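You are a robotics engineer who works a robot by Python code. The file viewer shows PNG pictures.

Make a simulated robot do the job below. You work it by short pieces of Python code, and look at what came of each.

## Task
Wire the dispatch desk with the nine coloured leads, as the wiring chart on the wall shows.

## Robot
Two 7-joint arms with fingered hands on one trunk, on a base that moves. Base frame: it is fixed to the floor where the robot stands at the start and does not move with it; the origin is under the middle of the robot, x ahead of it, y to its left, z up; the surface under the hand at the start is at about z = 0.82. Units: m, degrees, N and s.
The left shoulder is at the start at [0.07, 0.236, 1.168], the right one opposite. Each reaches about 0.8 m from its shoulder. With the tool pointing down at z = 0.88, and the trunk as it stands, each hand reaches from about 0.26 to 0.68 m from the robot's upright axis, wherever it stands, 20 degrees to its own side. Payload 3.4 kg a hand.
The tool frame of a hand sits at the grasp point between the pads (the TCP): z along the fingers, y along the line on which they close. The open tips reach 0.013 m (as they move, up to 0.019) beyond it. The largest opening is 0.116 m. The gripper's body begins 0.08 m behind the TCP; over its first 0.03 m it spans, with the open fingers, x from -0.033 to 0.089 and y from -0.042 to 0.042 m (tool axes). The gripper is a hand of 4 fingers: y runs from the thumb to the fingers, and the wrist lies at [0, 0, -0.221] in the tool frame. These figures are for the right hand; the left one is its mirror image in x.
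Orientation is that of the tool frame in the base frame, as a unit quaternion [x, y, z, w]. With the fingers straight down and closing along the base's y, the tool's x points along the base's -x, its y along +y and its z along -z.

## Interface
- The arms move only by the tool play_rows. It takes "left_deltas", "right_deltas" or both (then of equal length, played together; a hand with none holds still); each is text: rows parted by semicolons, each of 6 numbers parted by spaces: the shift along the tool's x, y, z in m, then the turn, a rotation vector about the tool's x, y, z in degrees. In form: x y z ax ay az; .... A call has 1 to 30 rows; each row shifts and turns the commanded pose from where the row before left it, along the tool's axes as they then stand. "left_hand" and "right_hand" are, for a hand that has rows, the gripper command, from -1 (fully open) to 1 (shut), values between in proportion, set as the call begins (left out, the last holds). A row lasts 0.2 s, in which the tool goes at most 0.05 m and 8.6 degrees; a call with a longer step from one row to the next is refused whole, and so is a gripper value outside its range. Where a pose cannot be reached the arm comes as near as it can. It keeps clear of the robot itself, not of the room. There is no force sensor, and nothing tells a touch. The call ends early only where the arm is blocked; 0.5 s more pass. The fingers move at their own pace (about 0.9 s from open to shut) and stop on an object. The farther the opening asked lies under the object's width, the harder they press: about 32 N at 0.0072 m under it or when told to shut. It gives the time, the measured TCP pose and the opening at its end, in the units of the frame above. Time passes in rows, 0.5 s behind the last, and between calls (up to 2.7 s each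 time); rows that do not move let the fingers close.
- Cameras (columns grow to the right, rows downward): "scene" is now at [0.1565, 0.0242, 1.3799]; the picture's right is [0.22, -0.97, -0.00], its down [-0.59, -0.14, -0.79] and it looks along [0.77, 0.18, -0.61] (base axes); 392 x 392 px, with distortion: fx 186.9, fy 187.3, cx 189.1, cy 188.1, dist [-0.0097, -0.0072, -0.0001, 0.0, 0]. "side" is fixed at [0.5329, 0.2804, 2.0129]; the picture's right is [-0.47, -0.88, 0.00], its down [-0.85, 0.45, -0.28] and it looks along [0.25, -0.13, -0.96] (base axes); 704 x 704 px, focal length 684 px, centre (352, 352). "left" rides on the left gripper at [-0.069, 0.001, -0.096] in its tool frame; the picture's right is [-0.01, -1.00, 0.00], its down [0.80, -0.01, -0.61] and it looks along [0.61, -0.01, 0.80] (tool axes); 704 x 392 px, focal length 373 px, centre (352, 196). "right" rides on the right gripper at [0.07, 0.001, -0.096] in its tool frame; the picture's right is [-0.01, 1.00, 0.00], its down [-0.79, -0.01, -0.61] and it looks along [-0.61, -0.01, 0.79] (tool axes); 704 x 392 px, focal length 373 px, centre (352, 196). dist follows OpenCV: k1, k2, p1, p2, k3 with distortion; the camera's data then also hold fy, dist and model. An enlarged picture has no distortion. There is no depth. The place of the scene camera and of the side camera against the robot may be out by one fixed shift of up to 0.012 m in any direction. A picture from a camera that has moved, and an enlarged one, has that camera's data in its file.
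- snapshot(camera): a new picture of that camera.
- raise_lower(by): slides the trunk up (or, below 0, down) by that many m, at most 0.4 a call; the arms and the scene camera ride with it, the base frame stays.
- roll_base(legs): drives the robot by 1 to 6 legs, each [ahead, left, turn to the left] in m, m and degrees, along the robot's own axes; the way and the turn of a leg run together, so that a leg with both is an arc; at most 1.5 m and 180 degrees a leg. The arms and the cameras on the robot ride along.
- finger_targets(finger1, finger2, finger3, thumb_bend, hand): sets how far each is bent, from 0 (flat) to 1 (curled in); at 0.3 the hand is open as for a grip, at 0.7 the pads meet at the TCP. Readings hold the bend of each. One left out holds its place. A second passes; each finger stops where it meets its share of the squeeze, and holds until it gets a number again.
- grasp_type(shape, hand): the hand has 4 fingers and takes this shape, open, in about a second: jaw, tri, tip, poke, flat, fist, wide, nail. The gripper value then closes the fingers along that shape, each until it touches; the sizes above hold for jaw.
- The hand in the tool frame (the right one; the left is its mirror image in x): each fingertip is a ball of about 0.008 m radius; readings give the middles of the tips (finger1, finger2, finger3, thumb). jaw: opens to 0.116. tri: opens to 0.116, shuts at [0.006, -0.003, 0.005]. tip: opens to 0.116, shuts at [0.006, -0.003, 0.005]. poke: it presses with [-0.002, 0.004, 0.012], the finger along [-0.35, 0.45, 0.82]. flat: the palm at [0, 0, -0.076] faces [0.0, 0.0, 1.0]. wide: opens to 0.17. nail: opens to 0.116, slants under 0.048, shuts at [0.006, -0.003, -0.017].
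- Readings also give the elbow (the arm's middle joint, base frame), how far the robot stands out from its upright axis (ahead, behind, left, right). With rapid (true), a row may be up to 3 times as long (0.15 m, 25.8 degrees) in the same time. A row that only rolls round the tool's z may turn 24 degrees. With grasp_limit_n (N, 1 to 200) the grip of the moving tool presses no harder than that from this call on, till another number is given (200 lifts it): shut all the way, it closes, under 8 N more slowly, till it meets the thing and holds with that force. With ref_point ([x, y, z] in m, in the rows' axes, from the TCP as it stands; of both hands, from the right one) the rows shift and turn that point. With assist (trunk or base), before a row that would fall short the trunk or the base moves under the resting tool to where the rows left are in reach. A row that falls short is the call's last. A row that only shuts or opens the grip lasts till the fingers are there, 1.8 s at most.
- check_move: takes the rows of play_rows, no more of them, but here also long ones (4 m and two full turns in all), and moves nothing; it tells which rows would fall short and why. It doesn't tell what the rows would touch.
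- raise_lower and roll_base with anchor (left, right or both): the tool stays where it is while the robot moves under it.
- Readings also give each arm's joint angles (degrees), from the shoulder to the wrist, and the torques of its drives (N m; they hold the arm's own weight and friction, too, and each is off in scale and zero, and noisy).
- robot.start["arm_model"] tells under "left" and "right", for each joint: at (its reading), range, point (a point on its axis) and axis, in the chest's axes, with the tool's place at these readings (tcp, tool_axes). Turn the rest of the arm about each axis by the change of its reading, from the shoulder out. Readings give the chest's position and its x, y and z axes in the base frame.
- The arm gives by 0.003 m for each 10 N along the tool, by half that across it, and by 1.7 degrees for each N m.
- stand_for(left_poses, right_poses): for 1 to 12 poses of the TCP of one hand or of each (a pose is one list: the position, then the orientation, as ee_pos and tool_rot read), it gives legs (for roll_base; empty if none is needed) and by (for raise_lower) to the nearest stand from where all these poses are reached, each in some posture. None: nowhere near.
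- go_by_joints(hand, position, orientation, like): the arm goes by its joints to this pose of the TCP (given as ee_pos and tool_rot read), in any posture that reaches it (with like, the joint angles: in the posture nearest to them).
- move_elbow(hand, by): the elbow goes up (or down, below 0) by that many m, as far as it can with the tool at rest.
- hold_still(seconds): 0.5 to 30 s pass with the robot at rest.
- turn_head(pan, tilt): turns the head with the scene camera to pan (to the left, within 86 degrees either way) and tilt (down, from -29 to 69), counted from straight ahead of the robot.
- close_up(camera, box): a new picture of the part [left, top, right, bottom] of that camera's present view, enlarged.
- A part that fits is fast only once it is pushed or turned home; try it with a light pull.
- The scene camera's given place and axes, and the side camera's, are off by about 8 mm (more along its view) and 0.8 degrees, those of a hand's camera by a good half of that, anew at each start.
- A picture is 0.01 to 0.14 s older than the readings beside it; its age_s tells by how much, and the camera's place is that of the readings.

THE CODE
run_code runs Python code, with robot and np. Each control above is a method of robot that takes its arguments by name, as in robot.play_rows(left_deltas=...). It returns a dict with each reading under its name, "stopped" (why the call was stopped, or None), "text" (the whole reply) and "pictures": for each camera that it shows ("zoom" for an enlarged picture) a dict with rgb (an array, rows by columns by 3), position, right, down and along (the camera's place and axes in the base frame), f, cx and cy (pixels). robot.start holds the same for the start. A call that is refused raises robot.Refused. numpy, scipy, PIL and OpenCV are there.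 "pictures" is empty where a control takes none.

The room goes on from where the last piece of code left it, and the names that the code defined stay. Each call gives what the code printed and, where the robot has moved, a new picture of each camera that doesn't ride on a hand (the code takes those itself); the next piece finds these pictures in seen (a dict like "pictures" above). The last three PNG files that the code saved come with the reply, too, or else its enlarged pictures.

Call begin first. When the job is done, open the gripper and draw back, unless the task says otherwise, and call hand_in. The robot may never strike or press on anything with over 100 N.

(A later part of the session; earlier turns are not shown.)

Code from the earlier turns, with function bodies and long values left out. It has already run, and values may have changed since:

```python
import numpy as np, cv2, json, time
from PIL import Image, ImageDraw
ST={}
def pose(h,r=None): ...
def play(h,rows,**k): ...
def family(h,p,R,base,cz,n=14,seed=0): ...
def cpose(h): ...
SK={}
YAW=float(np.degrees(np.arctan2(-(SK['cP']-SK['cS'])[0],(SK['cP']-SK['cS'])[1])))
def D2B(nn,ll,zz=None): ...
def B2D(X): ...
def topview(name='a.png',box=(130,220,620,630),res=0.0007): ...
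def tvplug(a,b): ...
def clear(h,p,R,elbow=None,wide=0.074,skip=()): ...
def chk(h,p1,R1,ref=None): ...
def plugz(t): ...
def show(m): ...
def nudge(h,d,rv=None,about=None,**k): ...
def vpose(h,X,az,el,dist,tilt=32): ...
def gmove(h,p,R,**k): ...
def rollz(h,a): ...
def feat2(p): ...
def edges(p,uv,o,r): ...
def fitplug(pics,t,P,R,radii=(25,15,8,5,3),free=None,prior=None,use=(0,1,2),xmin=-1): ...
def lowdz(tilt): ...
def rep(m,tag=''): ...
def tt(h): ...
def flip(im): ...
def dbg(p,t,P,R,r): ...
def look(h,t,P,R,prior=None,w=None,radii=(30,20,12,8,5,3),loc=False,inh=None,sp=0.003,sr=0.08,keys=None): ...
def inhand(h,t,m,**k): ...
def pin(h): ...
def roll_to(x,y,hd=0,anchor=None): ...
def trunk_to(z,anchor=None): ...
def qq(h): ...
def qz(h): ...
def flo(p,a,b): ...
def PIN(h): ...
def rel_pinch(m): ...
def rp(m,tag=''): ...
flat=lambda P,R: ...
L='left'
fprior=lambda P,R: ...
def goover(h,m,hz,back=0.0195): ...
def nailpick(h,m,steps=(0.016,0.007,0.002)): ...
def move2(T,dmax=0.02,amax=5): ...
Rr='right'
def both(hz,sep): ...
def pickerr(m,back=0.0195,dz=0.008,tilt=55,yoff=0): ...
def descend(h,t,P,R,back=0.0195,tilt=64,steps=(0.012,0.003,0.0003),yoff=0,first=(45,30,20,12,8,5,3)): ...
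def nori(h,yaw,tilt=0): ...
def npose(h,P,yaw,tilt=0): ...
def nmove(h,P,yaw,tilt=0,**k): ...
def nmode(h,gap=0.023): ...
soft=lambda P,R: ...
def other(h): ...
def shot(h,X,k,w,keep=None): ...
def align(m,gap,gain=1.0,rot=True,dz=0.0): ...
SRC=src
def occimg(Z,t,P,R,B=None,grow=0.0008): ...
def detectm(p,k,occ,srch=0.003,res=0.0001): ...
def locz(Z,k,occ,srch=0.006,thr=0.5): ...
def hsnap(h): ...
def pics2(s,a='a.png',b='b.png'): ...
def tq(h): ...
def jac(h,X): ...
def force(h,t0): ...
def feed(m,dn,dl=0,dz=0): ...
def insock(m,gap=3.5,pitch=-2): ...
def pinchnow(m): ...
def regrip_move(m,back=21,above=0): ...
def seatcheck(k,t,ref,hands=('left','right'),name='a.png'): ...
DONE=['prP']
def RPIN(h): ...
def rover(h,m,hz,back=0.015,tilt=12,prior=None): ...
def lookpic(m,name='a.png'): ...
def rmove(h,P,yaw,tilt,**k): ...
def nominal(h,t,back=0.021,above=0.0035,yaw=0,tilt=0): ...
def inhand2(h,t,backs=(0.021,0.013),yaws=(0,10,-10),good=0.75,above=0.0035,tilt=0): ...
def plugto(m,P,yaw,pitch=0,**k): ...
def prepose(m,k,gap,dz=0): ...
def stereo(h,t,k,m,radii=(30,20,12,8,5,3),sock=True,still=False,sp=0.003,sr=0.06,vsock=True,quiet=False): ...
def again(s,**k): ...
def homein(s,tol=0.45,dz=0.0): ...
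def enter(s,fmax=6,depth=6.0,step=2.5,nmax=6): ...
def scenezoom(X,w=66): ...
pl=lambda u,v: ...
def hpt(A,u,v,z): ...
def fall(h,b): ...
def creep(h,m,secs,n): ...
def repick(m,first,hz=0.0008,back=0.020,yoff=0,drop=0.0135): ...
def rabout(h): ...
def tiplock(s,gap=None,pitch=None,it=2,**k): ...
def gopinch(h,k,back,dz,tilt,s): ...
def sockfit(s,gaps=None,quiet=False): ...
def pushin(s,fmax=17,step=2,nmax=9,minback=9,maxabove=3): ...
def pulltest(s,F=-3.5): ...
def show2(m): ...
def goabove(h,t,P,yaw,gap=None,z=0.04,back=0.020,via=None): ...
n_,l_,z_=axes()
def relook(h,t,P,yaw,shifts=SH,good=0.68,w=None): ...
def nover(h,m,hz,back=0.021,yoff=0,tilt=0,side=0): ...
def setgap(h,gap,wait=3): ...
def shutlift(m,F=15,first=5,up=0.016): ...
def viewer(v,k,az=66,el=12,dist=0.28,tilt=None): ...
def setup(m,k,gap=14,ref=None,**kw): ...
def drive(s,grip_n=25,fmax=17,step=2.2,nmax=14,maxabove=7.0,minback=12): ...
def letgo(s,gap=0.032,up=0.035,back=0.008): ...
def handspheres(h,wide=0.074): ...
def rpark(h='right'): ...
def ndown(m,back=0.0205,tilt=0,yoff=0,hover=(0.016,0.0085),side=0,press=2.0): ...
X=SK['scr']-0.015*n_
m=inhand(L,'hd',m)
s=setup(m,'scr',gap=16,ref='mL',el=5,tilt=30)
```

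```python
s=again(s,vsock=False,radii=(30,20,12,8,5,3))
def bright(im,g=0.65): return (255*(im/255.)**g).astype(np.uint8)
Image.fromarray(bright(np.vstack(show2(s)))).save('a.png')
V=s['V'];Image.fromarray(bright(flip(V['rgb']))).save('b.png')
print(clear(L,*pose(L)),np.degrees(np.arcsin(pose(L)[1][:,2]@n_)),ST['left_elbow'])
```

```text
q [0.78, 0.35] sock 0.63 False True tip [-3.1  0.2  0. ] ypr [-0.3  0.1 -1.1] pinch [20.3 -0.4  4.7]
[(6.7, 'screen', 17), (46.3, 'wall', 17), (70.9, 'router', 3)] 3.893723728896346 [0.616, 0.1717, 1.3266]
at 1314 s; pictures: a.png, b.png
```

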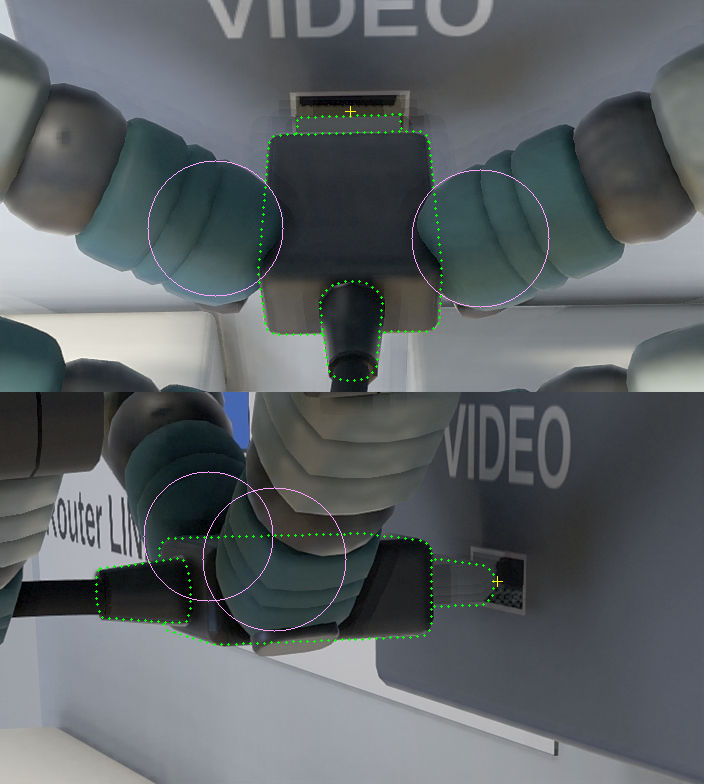

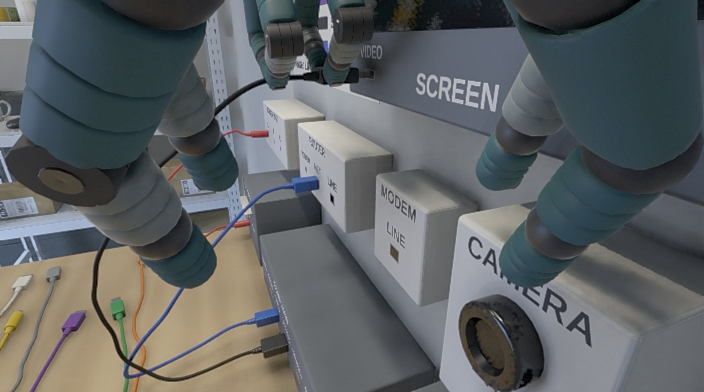

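```python
pc,Rc=cpose(L);tipc=pc+Rc@(s['Pt']+s['Rt'][:,0]*0.0093)
nudge(L,0*n_,rv=-np.radians(1.5)*l_,about=tipc,dmax=0.003,amax=2)
s=again(s,vsock=False)
s=drive(s,grip_n=None,fmax=14)
Image.fromarray(bright(np.vstack(show2(s)))).save('a.png')
```

```text
q [0.77, 0.43] sock 0.68 False True tip [-3.9 -0.6 -0.2] ypr [-0.7 -0.4 -0.6] pinch [19.8 -0.4  4.2]
  fed 2.2 moved [ 1.9 -0.4  0.2] F [-0.6 -0.1  0.6]
q [0.65, 0.63] sock False False True tip [-0.8  0.2  0.7] ypr [-0.5 -1.6  0.2] pinch [18.9 -0.4  4.1]
  fed 2.2 moved [1.4 1.5 0.2] F [0.5 0.  0.6]
q [0.82, 0.66] depth 0.3 ypr [-0.6  0.2 -0.2] pinch [20.6 -0.4  5. ] adc [-0.3  0.   0.8]
  fed 2.2 moved [2.5 0.4 0.4] F [1.9 0.1 0. ]
q [0.79, 0.67] depth 1.0 ypr [-0.7  0.7  0. ] pinch [20.5 -0.5  5. ] adc [-1.4 -0.2  0.3]
  fed 2.2 moved [-0.8 -0.5 -0.5] F [ 4.3 -0.2  0.5]
q [0.79, 0.72] depth 2.4 ypr [-0.2  1.1  0.1] pinch [20.2 -0.5  4.8] adc [-1.8  1.7  1.2]
  fed 2.2 moved [ 2.3 -0.4  0.7] F [ 7.  -0.2  0.4]
q [0.73, 0.6] depth 3.7 ypr [-0.2  1.4  0.4] pinch [20.2 -0.4  5. ] adc [-1.9  1.2  2. ]
  fed 2.2 moved [2.4 0.4 1.2] F [10.1  1.1 -0.1]
q [0.57, 0.64] depth 4.7 ypr [-1.   2.8 -0.1] pinch [19.7  0.   4.5] adc [-1.2  1.8  0.3]
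  fed 2.2 moved [ 2.9  0.5 -1.8] F [7.5 0.6 0.8]
q [0.7, 0.53] depth 8.1 ypr [-0.4  0.4  0.1] pinch [19.4  0.1  4.2] adc [-1.6  0.3  0.2]
  fed 2.2 moved [ 1.2 -1.3  2. ] F [10.   1.6  1.5]
q [0.71, 0.61] depth 9.5 ypr [-0.4  0.9  0. ] pinch [19.3 -0.   4.3] adc [0.1 1.3 0.3]
  fed 2.2 moved [ 0.3  0.  -0.2] F [13.6  1.6  1.7]
q [0.67, 0.59] depth 9.7 ypr [-0.2  0.6  0.1] pinch [19.1 -0.   4.4] adc [0.1 1.2 0.3]
  fed 2.2 moved [ 0.4 -0.2 -0.8] F [19.4  0.5  0.9]
q [0.74, 0.62] depth 9.8 ypr [-0.   0.5  0.3] pinch [18.6  0.   4.2] adc [0.2 1.6 1. ]
at 1322 s; pictures: scene, side, a.png
```

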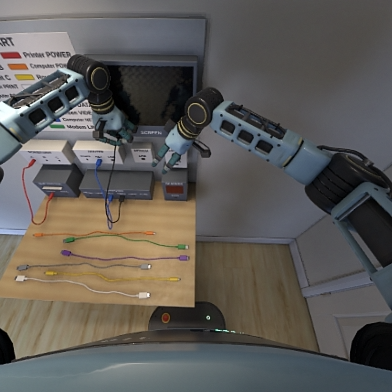

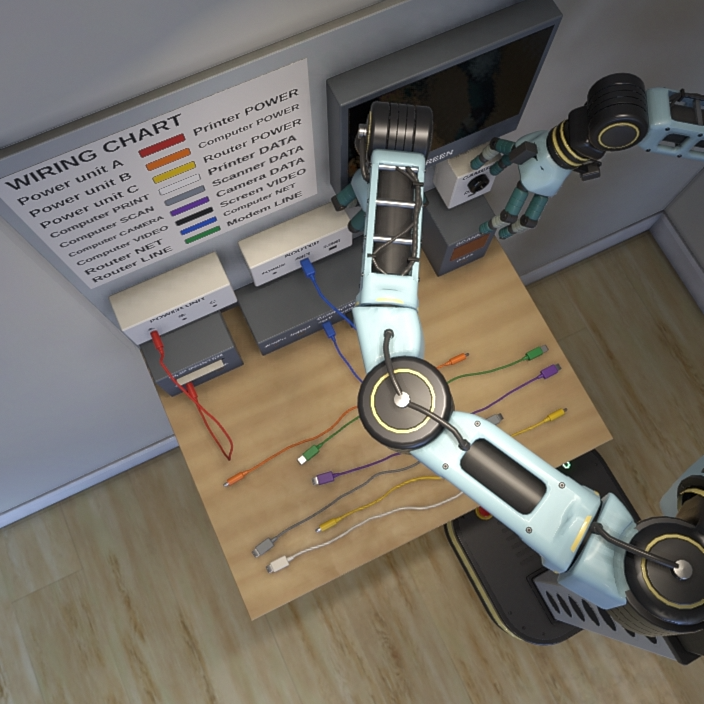

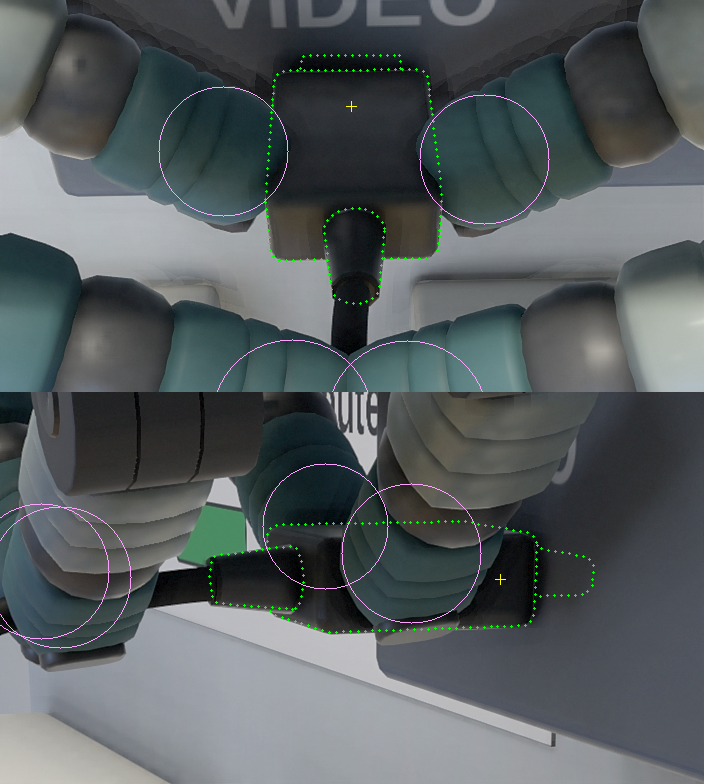

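```python
s=pulltest(s);s=letgo(s,gap=0.032,up=0.03,back=0.015);DONE.append('scr')
p_,R_=cpose(Rr);pl_,Rl_=cpose(L)
move2({L:(pl_+[-0.14,0.0,0.03],Rl_),Rr:(p_+[-0.09,-0.10,0.03],R_)},dmax=0.035)
gmove(Rr,*rpark(),quiet=True)
nmove(L,D2B(0.69,0.12,1.18),YAW,quiet=True)
roll_to(0.24,0.10,0);trunk_to(1.24)
_=topview('b.png')
```

```text
fed -3.5 moved [-0.2 -0.  -0.2] F [14.5  0.6  0.7]
  fed -3.5 moved [-1.7  0.4 -0.8] F [ 6.6 -0.4 -0.2]
  fed -2 moved [-0.4 -0.2 -0.1] F [ 1.4 -0.9 -0.8]
  fed -2 moved [-0.6  1.3 -0.5] F [-3.9 -1.  -1.4]
q [0.68, 0.69] depth 9.4 ypr [ 0.1 -1.5  0.2] pinch [20.2 -0.4  4.1] adc [-0.7  1.8  0.6]
  fed 1.5 moved [0.  0.1 0.2] F [-2.4  0.2 -1.1]
q [0.84, 0.67] depth 9.7 ypr [-0.2 -4.9  0.2] pinch [32.2 -0.6 34. ] adc [ 0.4  1.5 -1.3]
left [-1.   2.6 -0.4] [ 0.2  0.1 -0.3] [81, 57, -72, 115, 85, -98, -38]
right [-2.4  0.9  0.3] [0.3 0.  0.3] [65, 43, -67, 113, 76, -72, -91]
base (0.2417, 0.0994, -0.6) None
at 1339 s; pictures: scene, side, a.png, b.png
```

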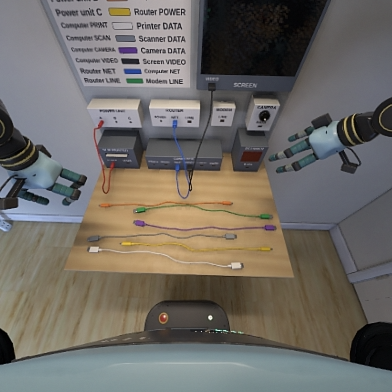

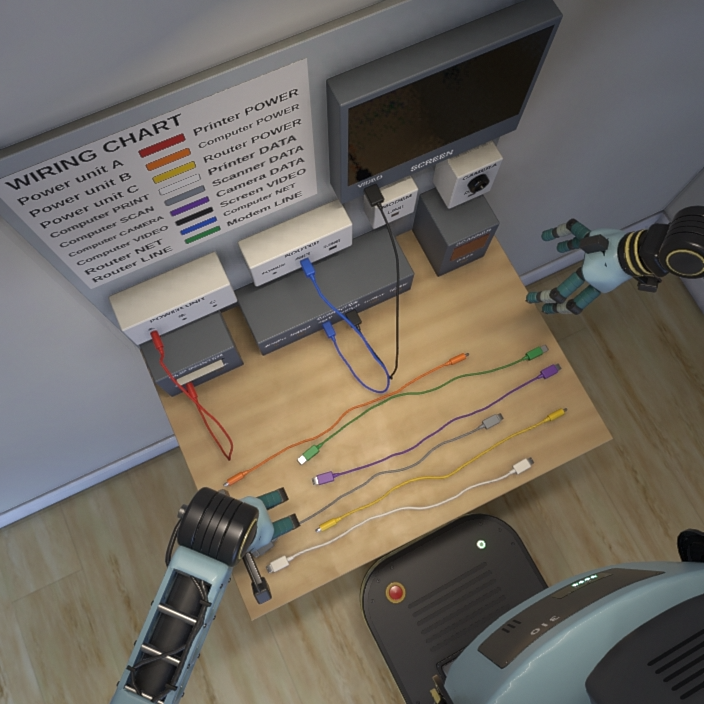

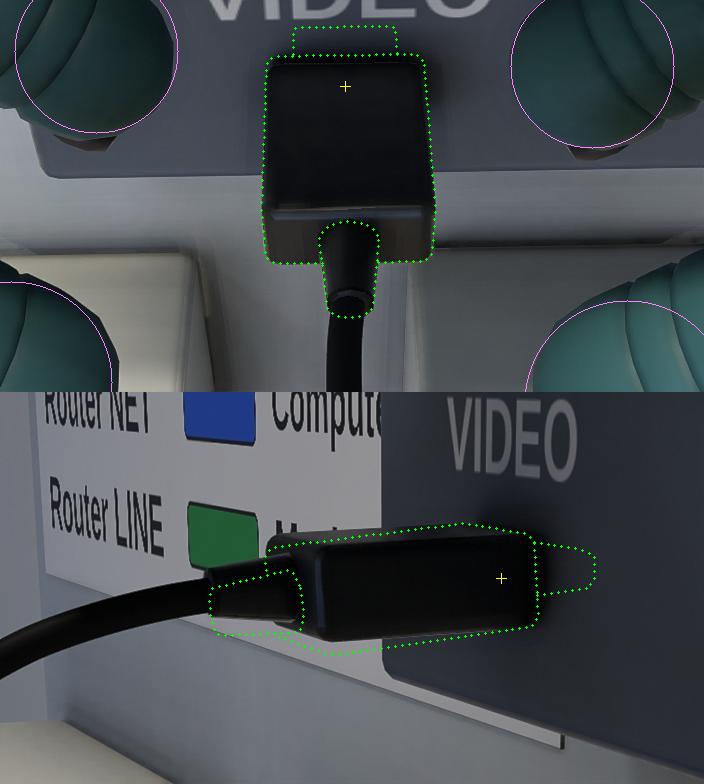

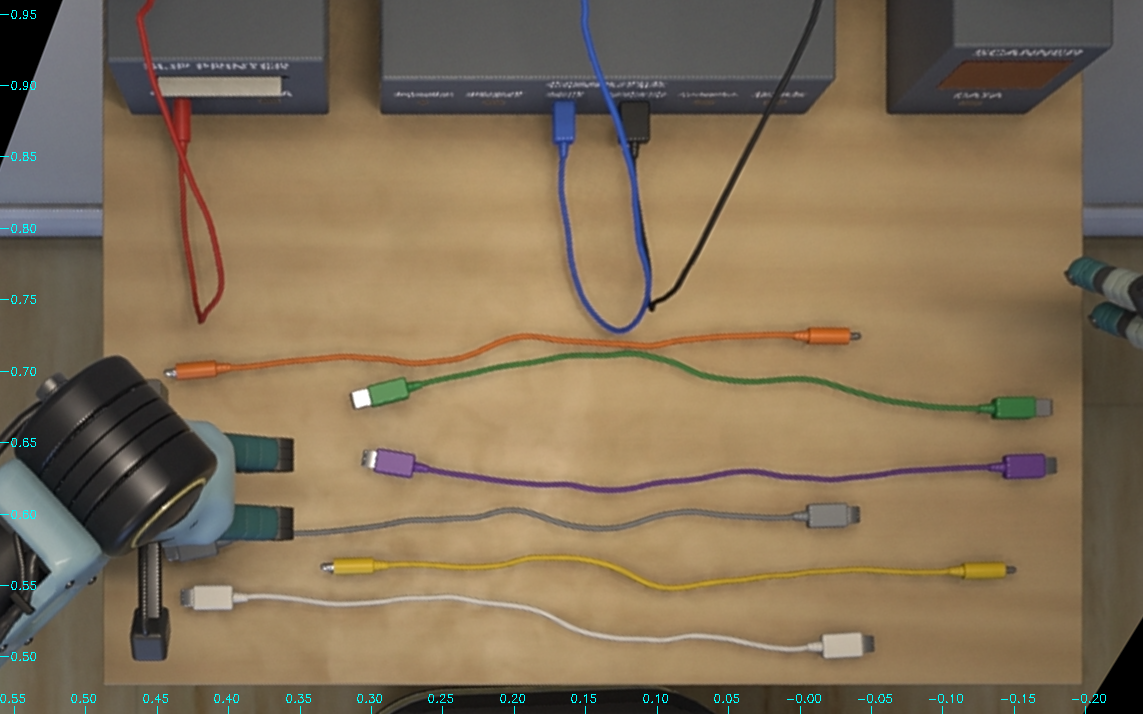

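```python
nmove(L,D2B(0.62,0.30,1.02),-20,quiet=True)
roll_to(0.17,-0.06,0)
P,yw=tvplug((862,644),(822,646));print(B2D(P),yw)
m=goabove(L,'usb',P,yw,gap=0.025,via=0.98)
Z1=m['Z'];m1=m
m=nover(L,m,0.016,back=0.0205);Z2=m['Z']
for Z_,mm_ in ((Z1,m1),(Z2,m)):
    P_,R_,D_,q_=fitplug([Z_],'usb',mm_['P'],mm_['R'],radii=(12,8,5,3,3),free=[0,1,2,4,5],prior=lambda P,R:[(P[2]-plugz('usb'))/0.0003,R[2,0]/0.003,R[2,1]/0.003]);print(D_.round(2),q_)
lookpic(m)
```

```text
base (0.1655, -0.0577, -0.6) None
[ 0.5088 -0.0437  0.8239] -89.69496928437435
tips [[-19.8, 21.0, -16.8], [18.6, 21.2, -17.6], [18.2, -21.1, -16.8], [-18.5, -21.1, -18.4]]
left err mm [-1.3 -2.1  0.7] deg [ 0.1 -0.1  0.1] q [63, 26, -96, 110, 61, -82, -92] elbow [0.47 0.27 1.12]
q [0.87] nl [ 0.5068 -0.0437] yaw -89.6 pinch [19.8 -0.8 36.2]
q [0.88] nl [ 0.5074 -0.0418] yaw -89.7 pinch [21.  -0.7 15.6]
[27.25 16.84  9.87  1.5   8.94 11.9   4.5   1.  ] [0.85]
[27.58 17.12 10.04  1.5   9.08 12.12  4.5   1.  ] [0.82]
at 1351 s; pictures: scene, side, a.png
```

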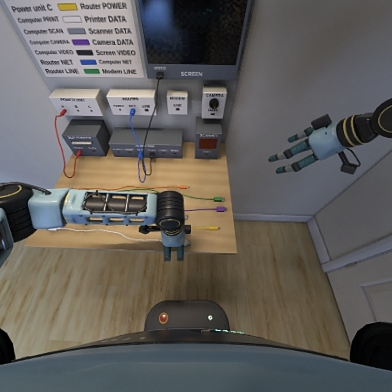

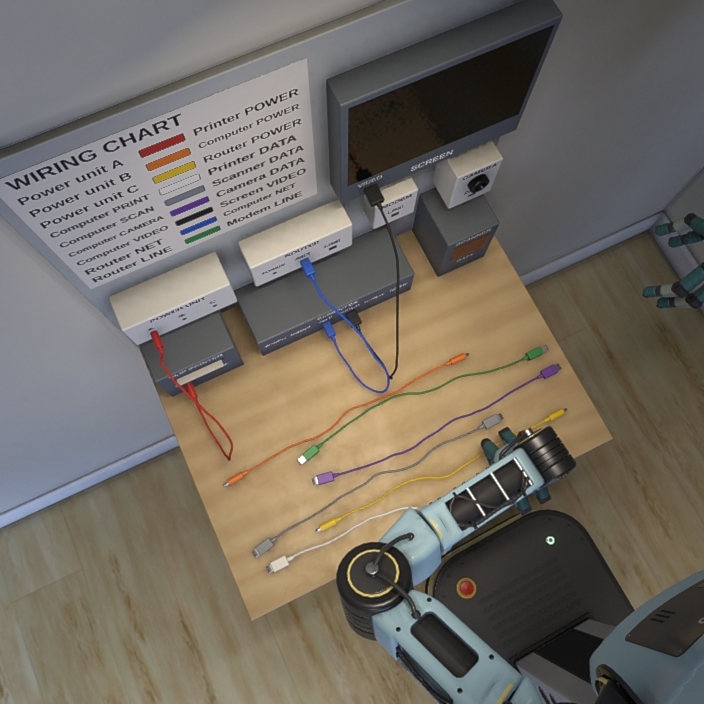

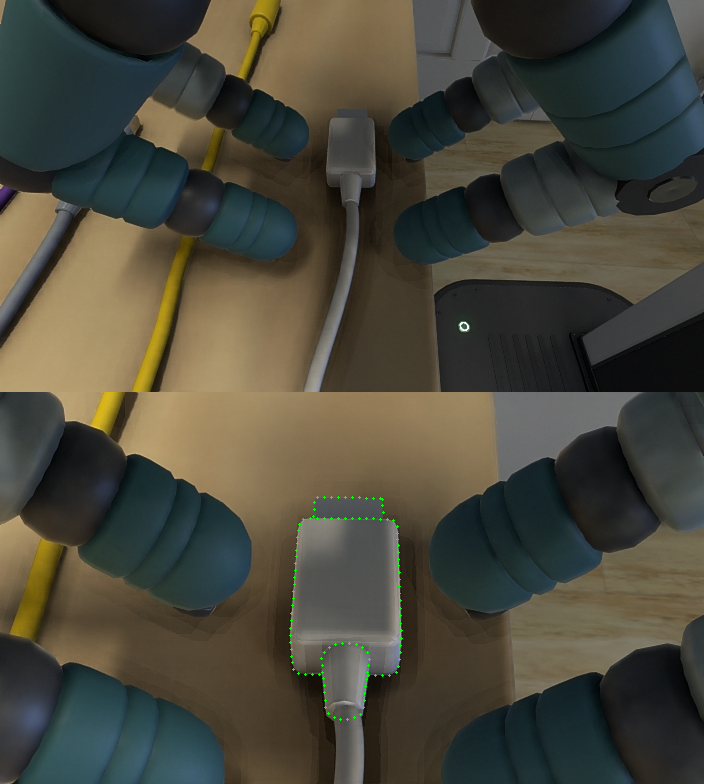

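```python
import inspect,glob,os
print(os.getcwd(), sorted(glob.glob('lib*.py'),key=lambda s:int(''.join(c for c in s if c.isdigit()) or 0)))
print(pose(L),pose(Rr))
print({k:v for k,v in m.items() if not hasattr(v,'shape') or v.size<10} if isinstance(m,dict) else m)
print(list(SRC.keys()))
```

```text
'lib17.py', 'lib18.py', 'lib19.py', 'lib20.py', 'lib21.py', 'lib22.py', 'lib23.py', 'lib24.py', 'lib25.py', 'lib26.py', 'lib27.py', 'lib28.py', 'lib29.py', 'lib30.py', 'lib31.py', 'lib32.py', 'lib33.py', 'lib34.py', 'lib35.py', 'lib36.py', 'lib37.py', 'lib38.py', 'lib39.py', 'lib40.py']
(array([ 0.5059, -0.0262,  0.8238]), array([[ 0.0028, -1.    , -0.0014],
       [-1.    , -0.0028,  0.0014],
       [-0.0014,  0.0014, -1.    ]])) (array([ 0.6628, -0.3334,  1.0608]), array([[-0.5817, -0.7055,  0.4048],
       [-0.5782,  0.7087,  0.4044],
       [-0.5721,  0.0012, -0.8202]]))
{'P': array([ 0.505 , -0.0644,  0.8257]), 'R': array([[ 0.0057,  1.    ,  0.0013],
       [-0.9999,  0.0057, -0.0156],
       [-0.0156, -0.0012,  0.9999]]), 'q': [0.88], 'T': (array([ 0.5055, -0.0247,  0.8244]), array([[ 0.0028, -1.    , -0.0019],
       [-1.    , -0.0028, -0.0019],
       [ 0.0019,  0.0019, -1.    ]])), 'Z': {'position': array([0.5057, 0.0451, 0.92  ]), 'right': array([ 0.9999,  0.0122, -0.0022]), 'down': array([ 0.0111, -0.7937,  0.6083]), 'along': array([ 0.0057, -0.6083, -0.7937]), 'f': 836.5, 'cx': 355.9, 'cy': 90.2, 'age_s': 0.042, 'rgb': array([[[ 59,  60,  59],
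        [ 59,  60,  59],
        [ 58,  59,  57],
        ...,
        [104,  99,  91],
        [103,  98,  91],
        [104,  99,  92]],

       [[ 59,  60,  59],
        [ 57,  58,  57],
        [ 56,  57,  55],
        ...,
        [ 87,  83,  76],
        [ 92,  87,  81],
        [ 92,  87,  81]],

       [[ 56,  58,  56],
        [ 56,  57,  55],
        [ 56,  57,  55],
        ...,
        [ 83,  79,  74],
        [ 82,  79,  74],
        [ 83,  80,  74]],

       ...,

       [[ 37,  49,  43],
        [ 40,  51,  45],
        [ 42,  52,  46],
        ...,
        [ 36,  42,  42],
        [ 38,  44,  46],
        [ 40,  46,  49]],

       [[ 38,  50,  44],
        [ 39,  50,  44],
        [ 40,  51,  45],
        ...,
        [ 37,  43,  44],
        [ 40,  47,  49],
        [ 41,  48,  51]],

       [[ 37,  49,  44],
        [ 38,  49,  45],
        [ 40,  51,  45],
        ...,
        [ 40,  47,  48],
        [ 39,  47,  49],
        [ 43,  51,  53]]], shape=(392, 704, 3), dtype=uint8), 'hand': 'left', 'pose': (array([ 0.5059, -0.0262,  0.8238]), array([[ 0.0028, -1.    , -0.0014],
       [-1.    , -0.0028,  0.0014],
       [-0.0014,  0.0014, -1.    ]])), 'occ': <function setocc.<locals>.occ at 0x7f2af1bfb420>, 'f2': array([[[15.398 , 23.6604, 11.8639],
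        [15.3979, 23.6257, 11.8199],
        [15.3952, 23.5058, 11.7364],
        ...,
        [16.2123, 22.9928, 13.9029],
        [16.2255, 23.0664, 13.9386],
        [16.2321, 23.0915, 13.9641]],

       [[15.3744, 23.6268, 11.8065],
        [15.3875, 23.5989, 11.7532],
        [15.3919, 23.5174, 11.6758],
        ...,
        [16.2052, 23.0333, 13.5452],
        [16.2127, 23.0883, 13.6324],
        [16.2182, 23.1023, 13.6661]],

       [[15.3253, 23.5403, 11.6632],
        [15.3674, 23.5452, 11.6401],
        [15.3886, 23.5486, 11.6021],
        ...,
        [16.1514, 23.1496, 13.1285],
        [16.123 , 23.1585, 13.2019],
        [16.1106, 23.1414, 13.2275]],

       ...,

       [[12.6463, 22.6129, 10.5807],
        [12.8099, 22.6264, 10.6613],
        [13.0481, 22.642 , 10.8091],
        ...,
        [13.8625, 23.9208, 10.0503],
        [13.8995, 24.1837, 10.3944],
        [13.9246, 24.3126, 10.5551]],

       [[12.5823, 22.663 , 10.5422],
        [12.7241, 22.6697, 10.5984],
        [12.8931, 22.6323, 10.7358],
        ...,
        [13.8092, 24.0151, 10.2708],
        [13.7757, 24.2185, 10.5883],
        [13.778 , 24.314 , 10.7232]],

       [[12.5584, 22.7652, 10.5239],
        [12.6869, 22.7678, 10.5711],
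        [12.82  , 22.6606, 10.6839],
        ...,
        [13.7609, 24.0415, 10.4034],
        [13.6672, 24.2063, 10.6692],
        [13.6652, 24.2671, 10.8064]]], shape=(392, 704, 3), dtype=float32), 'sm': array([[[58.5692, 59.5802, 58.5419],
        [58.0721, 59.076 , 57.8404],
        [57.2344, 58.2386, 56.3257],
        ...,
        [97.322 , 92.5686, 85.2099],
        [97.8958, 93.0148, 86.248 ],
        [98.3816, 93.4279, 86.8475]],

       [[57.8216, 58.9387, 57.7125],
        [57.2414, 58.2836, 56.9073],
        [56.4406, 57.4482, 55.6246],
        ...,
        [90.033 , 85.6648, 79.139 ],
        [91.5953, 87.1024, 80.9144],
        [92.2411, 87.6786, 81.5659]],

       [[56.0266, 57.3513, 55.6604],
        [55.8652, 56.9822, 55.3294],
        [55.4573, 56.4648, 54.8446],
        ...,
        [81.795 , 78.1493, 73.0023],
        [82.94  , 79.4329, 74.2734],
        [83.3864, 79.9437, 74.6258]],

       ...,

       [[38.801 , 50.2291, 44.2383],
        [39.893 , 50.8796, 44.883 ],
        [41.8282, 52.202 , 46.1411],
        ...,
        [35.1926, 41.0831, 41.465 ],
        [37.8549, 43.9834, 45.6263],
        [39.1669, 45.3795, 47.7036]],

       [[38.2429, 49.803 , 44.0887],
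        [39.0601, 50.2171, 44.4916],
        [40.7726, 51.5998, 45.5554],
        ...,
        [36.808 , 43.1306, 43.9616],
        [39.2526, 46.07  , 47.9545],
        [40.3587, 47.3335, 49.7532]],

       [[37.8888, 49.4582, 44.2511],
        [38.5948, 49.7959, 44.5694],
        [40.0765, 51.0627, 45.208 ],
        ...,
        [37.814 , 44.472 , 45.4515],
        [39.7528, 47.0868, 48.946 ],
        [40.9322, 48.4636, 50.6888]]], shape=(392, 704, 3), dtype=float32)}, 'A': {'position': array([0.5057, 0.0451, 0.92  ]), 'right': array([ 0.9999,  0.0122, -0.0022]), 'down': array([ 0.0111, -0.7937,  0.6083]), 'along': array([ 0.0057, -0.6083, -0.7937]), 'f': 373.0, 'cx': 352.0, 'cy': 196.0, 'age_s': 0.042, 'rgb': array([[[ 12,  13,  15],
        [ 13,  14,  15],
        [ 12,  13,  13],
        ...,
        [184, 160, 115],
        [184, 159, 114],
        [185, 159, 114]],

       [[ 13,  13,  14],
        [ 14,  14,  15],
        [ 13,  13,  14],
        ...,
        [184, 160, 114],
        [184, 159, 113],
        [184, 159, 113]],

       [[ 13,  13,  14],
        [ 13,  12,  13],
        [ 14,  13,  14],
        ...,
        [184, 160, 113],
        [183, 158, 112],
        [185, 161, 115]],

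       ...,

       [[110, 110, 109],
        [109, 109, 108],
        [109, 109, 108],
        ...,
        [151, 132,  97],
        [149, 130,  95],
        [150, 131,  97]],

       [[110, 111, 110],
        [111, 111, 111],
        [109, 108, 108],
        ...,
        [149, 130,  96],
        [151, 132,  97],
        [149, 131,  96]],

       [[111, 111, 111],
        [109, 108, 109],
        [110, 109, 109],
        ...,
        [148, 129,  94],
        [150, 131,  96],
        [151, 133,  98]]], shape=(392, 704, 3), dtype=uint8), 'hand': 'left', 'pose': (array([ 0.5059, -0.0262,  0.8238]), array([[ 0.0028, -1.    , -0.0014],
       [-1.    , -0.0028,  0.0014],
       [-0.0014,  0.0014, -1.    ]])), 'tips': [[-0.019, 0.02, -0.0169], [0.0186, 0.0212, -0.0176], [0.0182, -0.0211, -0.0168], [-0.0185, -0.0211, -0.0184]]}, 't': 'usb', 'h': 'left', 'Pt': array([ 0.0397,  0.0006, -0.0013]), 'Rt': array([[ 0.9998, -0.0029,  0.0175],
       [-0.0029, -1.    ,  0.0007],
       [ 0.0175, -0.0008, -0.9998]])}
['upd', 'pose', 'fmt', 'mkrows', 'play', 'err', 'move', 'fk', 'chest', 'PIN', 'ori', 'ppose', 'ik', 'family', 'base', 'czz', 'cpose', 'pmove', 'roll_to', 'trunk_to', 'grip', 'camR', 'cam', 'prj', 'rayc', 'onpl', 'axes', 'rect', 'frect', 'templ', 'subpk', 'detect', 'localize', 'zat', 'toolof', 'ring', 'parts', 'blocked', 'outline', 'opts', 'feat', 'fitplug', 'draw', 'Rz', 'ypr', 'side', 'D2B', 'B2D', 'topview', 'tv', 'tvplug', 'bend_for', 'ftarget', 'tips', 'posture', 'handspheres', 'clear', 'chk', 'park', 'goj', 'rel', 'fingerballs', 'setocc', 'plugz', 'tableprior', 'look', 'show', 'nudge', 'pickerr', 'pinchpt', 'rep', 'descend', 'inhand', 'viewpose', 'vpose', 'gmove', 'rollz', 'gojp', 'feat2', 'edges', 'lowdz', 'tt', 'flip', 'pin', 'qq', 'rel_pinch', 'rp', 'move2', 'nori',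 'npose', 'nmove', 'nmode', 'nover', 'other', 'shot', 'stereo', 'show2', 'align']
at 1351 s; pictures: none, as the robot has not moved
```

```python
import re
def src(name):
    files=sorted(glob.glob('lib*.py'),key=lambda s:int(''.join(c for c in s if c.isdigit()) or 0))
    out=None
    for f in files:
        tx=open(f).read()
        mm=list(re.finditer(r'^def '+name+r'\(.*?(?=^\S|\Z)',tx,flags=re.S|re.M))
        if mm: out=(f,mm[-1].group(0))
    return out
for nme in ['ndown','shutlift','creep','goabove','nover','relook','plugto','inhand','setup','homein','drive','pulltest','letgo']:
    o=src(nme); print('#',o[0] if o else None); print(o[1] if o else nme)
```

```text
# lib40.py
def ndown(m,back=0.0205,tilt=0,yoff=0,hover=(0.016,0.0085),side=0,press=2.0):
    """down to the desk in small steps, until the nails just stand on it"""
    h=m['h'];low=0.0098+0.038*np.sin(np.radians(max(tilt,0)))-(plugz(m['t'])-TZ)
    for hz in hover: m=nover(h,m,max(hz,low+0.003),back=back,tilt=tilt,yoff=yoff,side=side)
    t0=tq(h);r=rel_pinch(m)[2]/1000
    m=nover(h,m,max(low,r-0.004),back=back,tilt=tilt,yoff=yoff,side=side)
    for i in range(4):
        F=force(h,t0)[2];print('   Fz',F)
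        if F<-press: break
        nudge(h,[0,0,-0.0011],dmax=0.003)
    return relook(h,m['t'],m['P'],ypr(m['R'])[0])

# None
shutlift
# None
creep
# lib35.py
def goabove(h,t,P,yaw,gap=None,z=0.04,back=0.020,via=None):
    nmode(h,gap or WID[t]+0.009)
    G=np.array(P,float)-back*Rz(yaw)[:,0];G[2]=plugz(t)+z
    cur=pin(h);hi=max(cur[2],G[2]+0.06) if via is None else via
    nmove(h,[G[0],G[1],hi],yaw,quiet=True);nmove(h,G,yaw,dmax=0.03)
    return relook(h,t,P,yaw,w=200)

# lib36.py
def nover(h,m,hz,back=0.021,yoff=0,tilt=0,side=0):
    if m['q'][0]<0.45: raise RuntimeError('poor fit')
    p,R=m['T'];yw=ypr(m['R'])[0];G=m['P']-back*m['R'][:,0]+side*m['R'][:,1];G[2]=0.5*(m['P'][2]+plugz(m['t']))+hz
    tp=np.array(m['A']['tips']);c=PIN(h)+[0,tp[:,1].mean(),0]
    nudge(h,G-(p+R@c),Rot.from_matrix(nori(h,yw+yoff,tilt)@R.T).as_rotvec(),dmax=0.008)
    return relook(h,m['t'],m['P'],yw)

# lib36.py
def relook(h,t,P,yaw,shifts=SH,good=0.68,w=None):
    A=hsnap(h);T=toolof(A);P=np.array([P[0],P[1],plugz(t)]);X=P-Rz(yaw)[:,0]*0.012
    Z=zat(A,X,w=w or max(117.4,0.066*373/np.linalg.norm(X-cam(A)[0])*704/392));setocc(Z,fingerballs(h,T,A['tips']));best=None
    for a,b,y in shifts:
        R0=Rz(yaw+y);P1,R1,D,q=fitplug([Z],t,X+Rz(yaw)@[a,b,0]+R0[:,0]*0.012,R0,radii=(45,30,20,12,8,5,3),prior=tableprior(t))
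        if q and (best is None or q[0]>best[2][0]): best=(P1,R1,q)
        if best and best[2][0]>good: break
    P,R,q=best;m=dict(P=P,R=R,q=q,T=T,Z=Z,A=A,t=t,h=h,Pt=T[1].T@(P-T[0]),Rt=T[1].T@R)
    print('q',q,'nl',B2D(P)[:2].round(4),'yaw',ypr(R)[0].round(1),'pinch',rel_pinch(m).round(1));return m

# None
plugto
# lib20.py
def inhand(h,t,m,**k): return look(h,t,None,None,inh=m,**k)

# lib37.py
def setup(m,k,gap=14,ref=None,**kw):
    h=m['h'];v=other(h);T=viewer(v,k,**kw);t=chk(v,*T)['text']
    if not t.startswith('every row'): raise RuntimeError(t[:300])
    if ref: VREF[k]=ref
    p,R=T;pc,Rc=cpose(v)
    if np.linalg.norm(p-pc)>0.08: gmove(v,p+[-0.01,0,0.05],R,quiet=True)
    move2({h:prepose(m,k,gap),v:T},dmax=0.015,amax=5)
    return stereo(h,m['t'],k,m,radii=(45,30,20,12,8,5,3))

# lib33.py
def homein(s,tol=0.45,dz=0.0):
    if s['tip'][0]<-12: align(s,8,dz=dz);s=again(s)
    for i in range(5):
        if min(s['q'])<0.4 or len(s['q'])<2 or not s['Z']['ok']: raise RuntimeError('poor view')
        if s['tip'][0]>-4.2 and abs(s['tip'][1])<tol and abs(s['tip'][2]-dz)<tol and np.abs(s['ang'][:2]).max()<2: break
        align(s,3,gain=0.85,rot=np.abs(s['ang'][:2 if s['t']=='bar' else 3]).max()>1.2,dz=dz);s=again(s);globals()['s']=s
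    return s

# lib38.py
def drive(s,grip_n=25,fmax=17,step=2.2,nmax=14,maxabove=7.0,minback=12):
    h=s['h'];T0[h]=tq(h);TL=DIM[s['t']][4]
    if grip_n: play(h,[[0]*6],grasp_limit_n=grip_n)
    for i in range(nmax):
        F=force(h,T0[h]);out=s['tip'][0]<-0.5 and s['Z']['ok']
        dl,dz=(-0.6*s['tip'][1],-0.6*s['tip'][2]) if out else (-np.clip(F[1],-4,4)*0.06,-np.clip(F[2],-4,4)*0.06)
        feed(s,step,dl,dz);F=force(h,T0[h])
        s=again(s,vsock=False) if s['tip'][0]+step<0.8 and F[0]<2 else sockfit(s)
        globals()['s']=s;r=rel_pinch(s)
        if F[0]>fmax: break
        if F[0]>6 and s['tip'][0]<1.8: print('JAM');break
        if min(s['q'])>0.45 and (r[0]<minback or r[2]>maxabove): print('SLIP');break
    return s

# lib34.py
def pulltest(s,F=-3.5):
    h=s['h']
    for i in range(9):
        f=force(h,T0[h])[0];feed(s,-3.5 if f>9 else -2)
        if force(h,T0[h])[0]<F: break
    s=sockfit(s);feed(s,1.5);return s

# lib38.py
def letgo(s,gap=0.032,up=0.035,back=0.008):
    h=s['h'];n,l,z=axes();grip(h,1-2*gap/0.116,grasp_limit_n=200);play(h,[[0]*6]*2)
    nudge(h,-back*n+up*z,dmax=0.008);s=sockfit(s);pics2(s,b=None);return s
at 1351 s; pictures: none, as the robot has not moved
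```

```python
m=ndown(m,back=0.0205,hover=(0.0085,))
lookpic(m,'a.png')
topview('b.png')
```

```text
q [0.89] nl [ 0.5083 -0.0436] yaw -89.6 pinch [20.2  0.6  6.1]
q [0.88] nl [ 0.5073 -0.0422] yaw -89.7 pinch [20.3  0.6  3.7]
   Fz 0.4
   Fz -2.3
q [0.9] nl [ 0.5073 -0.0421] yaw -89.7 pinch [20.3  0.2  3.7]
at 1353 s; pictures: scene, side, a.png, b.png
```

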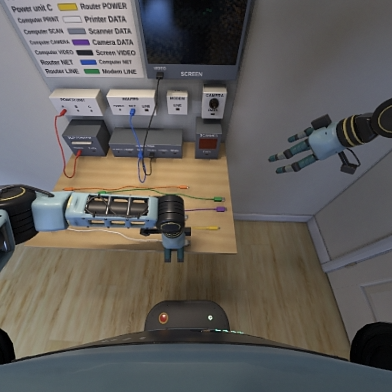

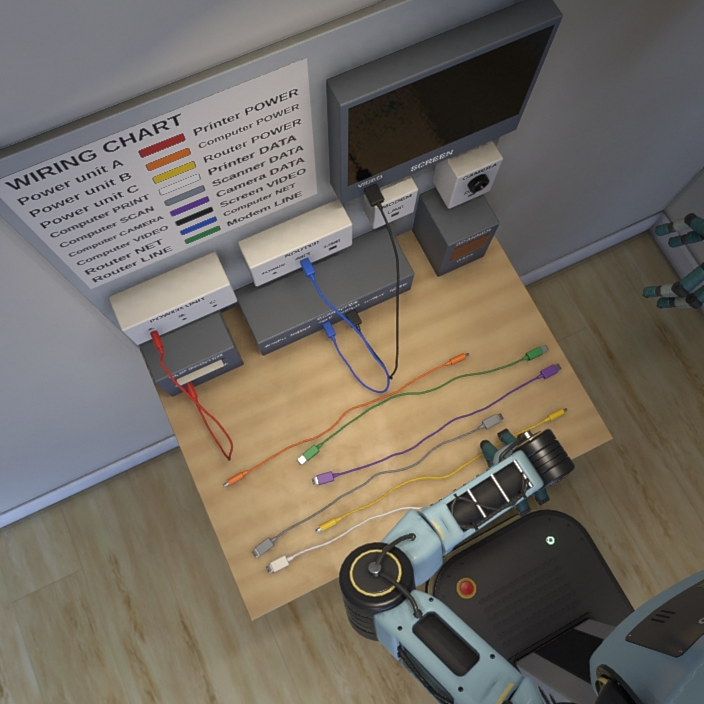

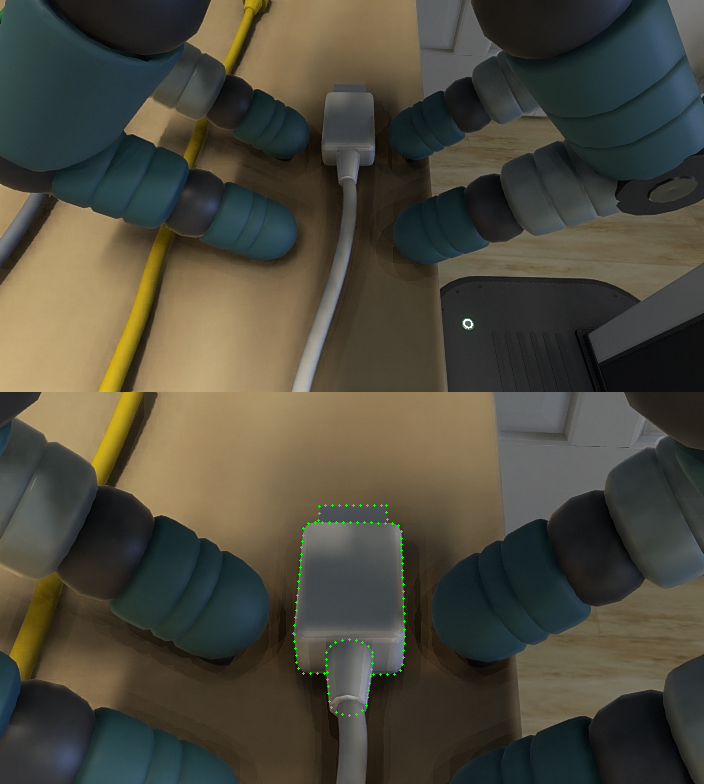

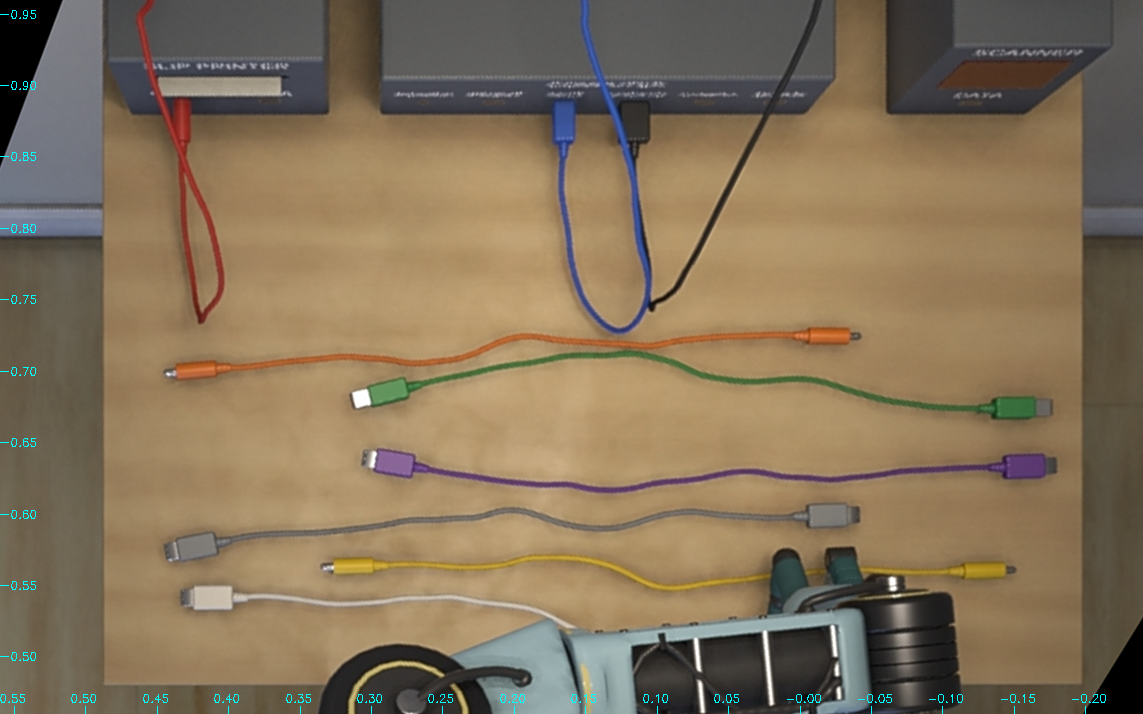

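```python
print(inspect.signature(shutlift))
m=shutlift(m,F=12)
m2=creep(L,m,4,2)
lookpic(m2 if isinstance(m2,dict) else m,'a.png')
```

```text
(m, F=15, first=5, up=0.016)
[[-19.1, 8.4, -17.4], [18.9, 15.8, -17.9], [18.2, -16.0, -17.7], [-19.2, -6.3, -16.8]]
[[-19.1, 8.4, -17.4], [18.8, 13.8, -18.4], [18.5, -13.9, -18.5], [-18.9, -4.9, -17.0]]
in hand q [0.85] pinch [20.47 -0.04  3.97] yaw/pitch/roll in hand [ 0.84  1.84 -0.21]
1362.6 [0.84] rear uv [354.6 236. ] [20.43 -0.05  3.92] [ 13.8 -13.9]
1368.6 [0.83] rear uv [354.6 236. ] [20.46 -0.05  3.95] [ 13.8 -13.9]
at 1370 s; pictures: scene, side, a.png
```

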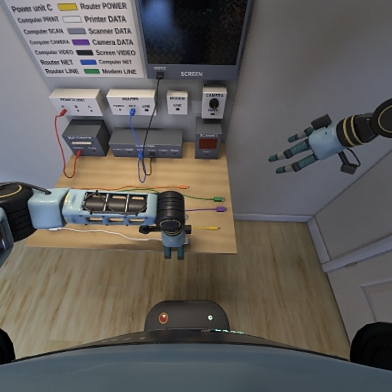

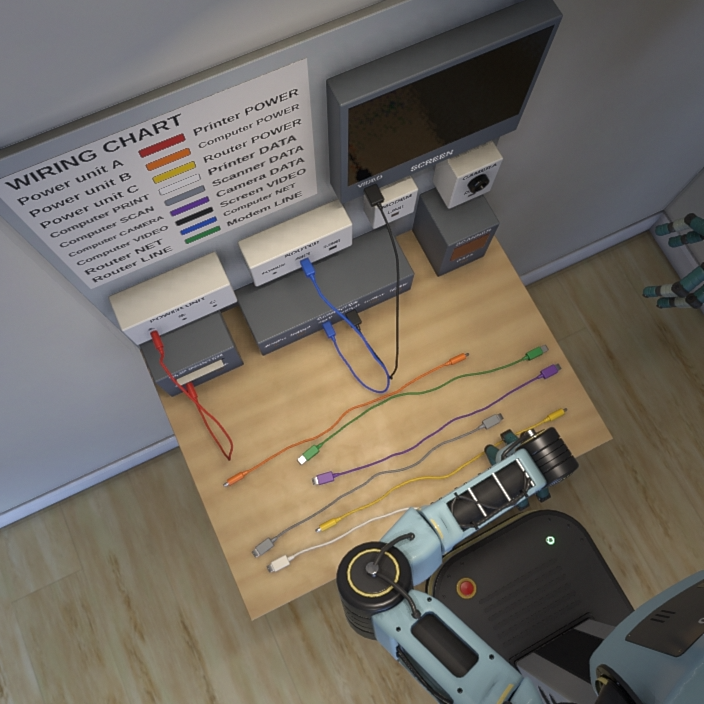

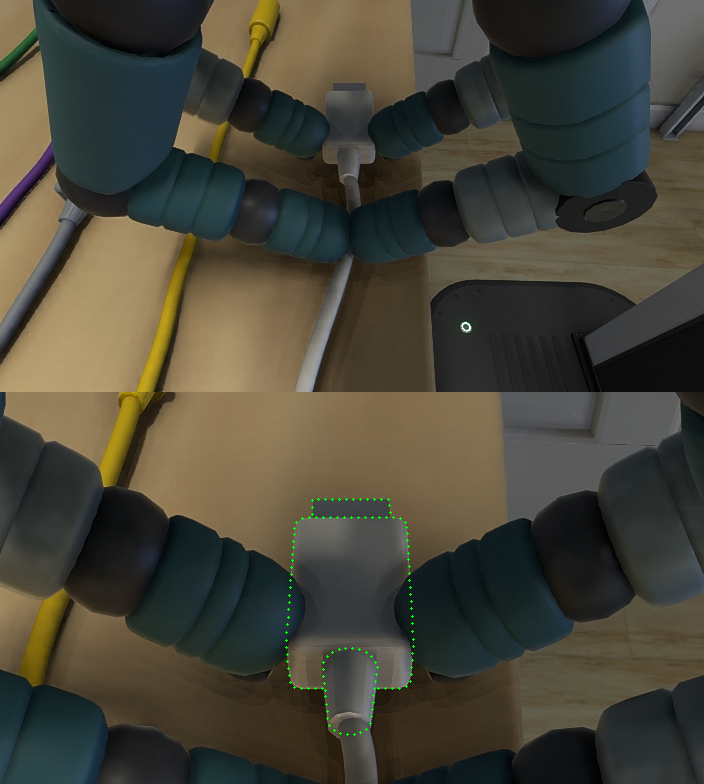

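```python
play(L,[[0]*6],grasp_limit_n=16)
plugto(m,D2B(0.512,-0.02,0.90),-88,quiet=True)
plugto(m,D2B(0.52,0.03,0.99),-80)
m=inhand(L,'usb',m);print(m['q'],rel_pinch(m))
roll_to(0.30,-0.03)
print(B2D(pin(L)))
plugto(m,D2B(0.70,0.17,1.05),-40)
m=inhand(L,'usb',m);print(m['q'],rel_pinch(m));lookpic(m)
```

```text
left err mm [-0.8 -1.3  1.7] deg [ 0.1 -0.1  0.1] q [75, 45, -84, 129, 78, -90, -88] elbow [0.45 0.35 1.19]
[0.7] [21.49  0.6   4.15]
base (0.2993, -0.0278, -0.7) None
[0.6498 0.0844 0.9905]
left err mm [ 1.4  0.2 -2.6] deg [ 0.1  0.4 -0.1] q [79, 63, -74, 130, 89, -95, -64] elbow [0.52 0.44 1.22]
[0.87] [21.07  0.65  3.65]
at 1385 s; pictures: scene, side, a.png
```

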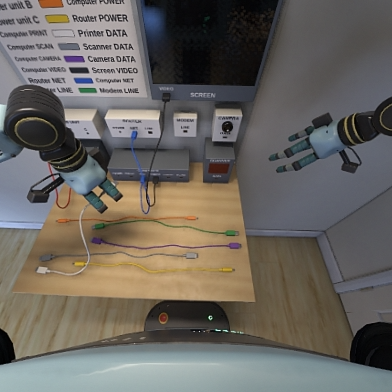

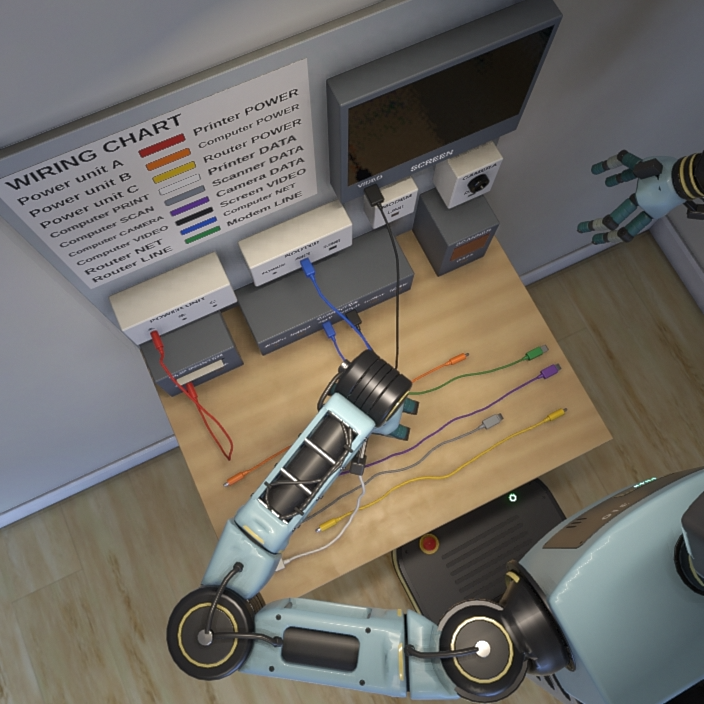

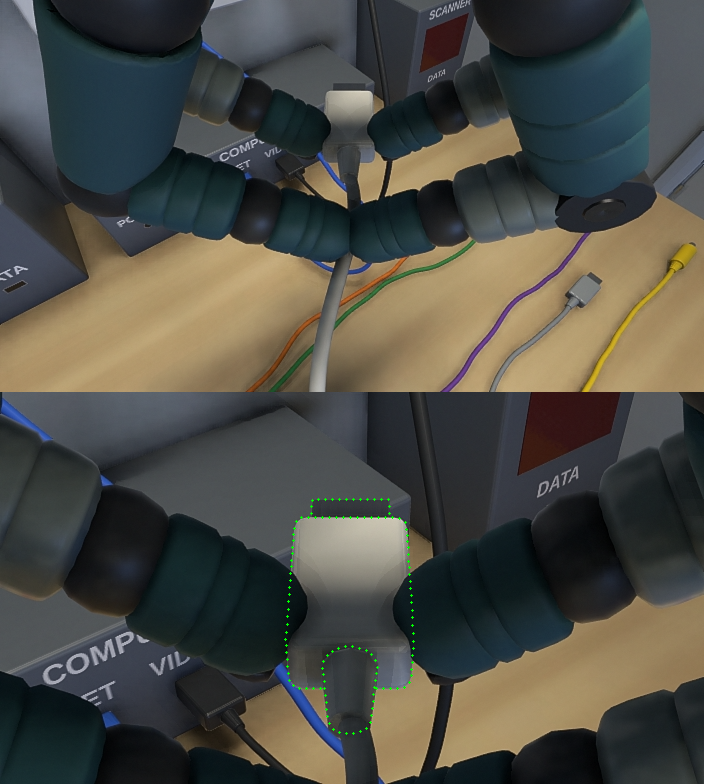

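```python
plugto(m,D2B(0.77,0.26,1.0),-12,quiet=True)
plugto(m,D2B(0.82,0.26,0.89),YAW,dmax=0.025)
m=inhand(L,'usb',m);print(m['q'],rel_pinch(m));lookpic(m)
for az,el,dist in [(66,18,0.32),(72,18,0.32),(60,15,0.32),(80,22,0.32)]:
    T=viewer(Rr,'cPr',az=az,el=el,dist=dist);print(az,el,chk(Rr,*T)['text'][:60])
```

```text
left err mm [ 1.5 -0.3 -0.7] deg [0.2 0.1 0.2] q [66, 54, -83, 96, 73, -76, -50] elbow [0.54 0.41 1.17]
[0.89] [20.78  0.62  3.19]
viewer [0.793 0.034 0.904] [(31.8, 'computer', 0), (50.3, 'scanner', 3)]
66 18 every row is in reach
right fingertips at the last pose, as 
viewer [0.812 0.028 0.904] [(14.1, 'computer', 2), (33.6, 'scanner', 3)]
72 18 every row is in reach
right fingertips at the last pose, as 
viewer [0.773 0.04  0.891] [(46.2, 'computer', 0), (48.9, 'table', 2)]
60 15 every row is in reach
right fingertips at the last pose, as 
viewer [0.84  0.028 0.92 ] [(11.9, 'computer', 2), (36.6, 'scanner', 3)]
80 22 every row is in reach
right fingertips at the last pose, as
at 1396 s; pictures: scene, side, a.png
```

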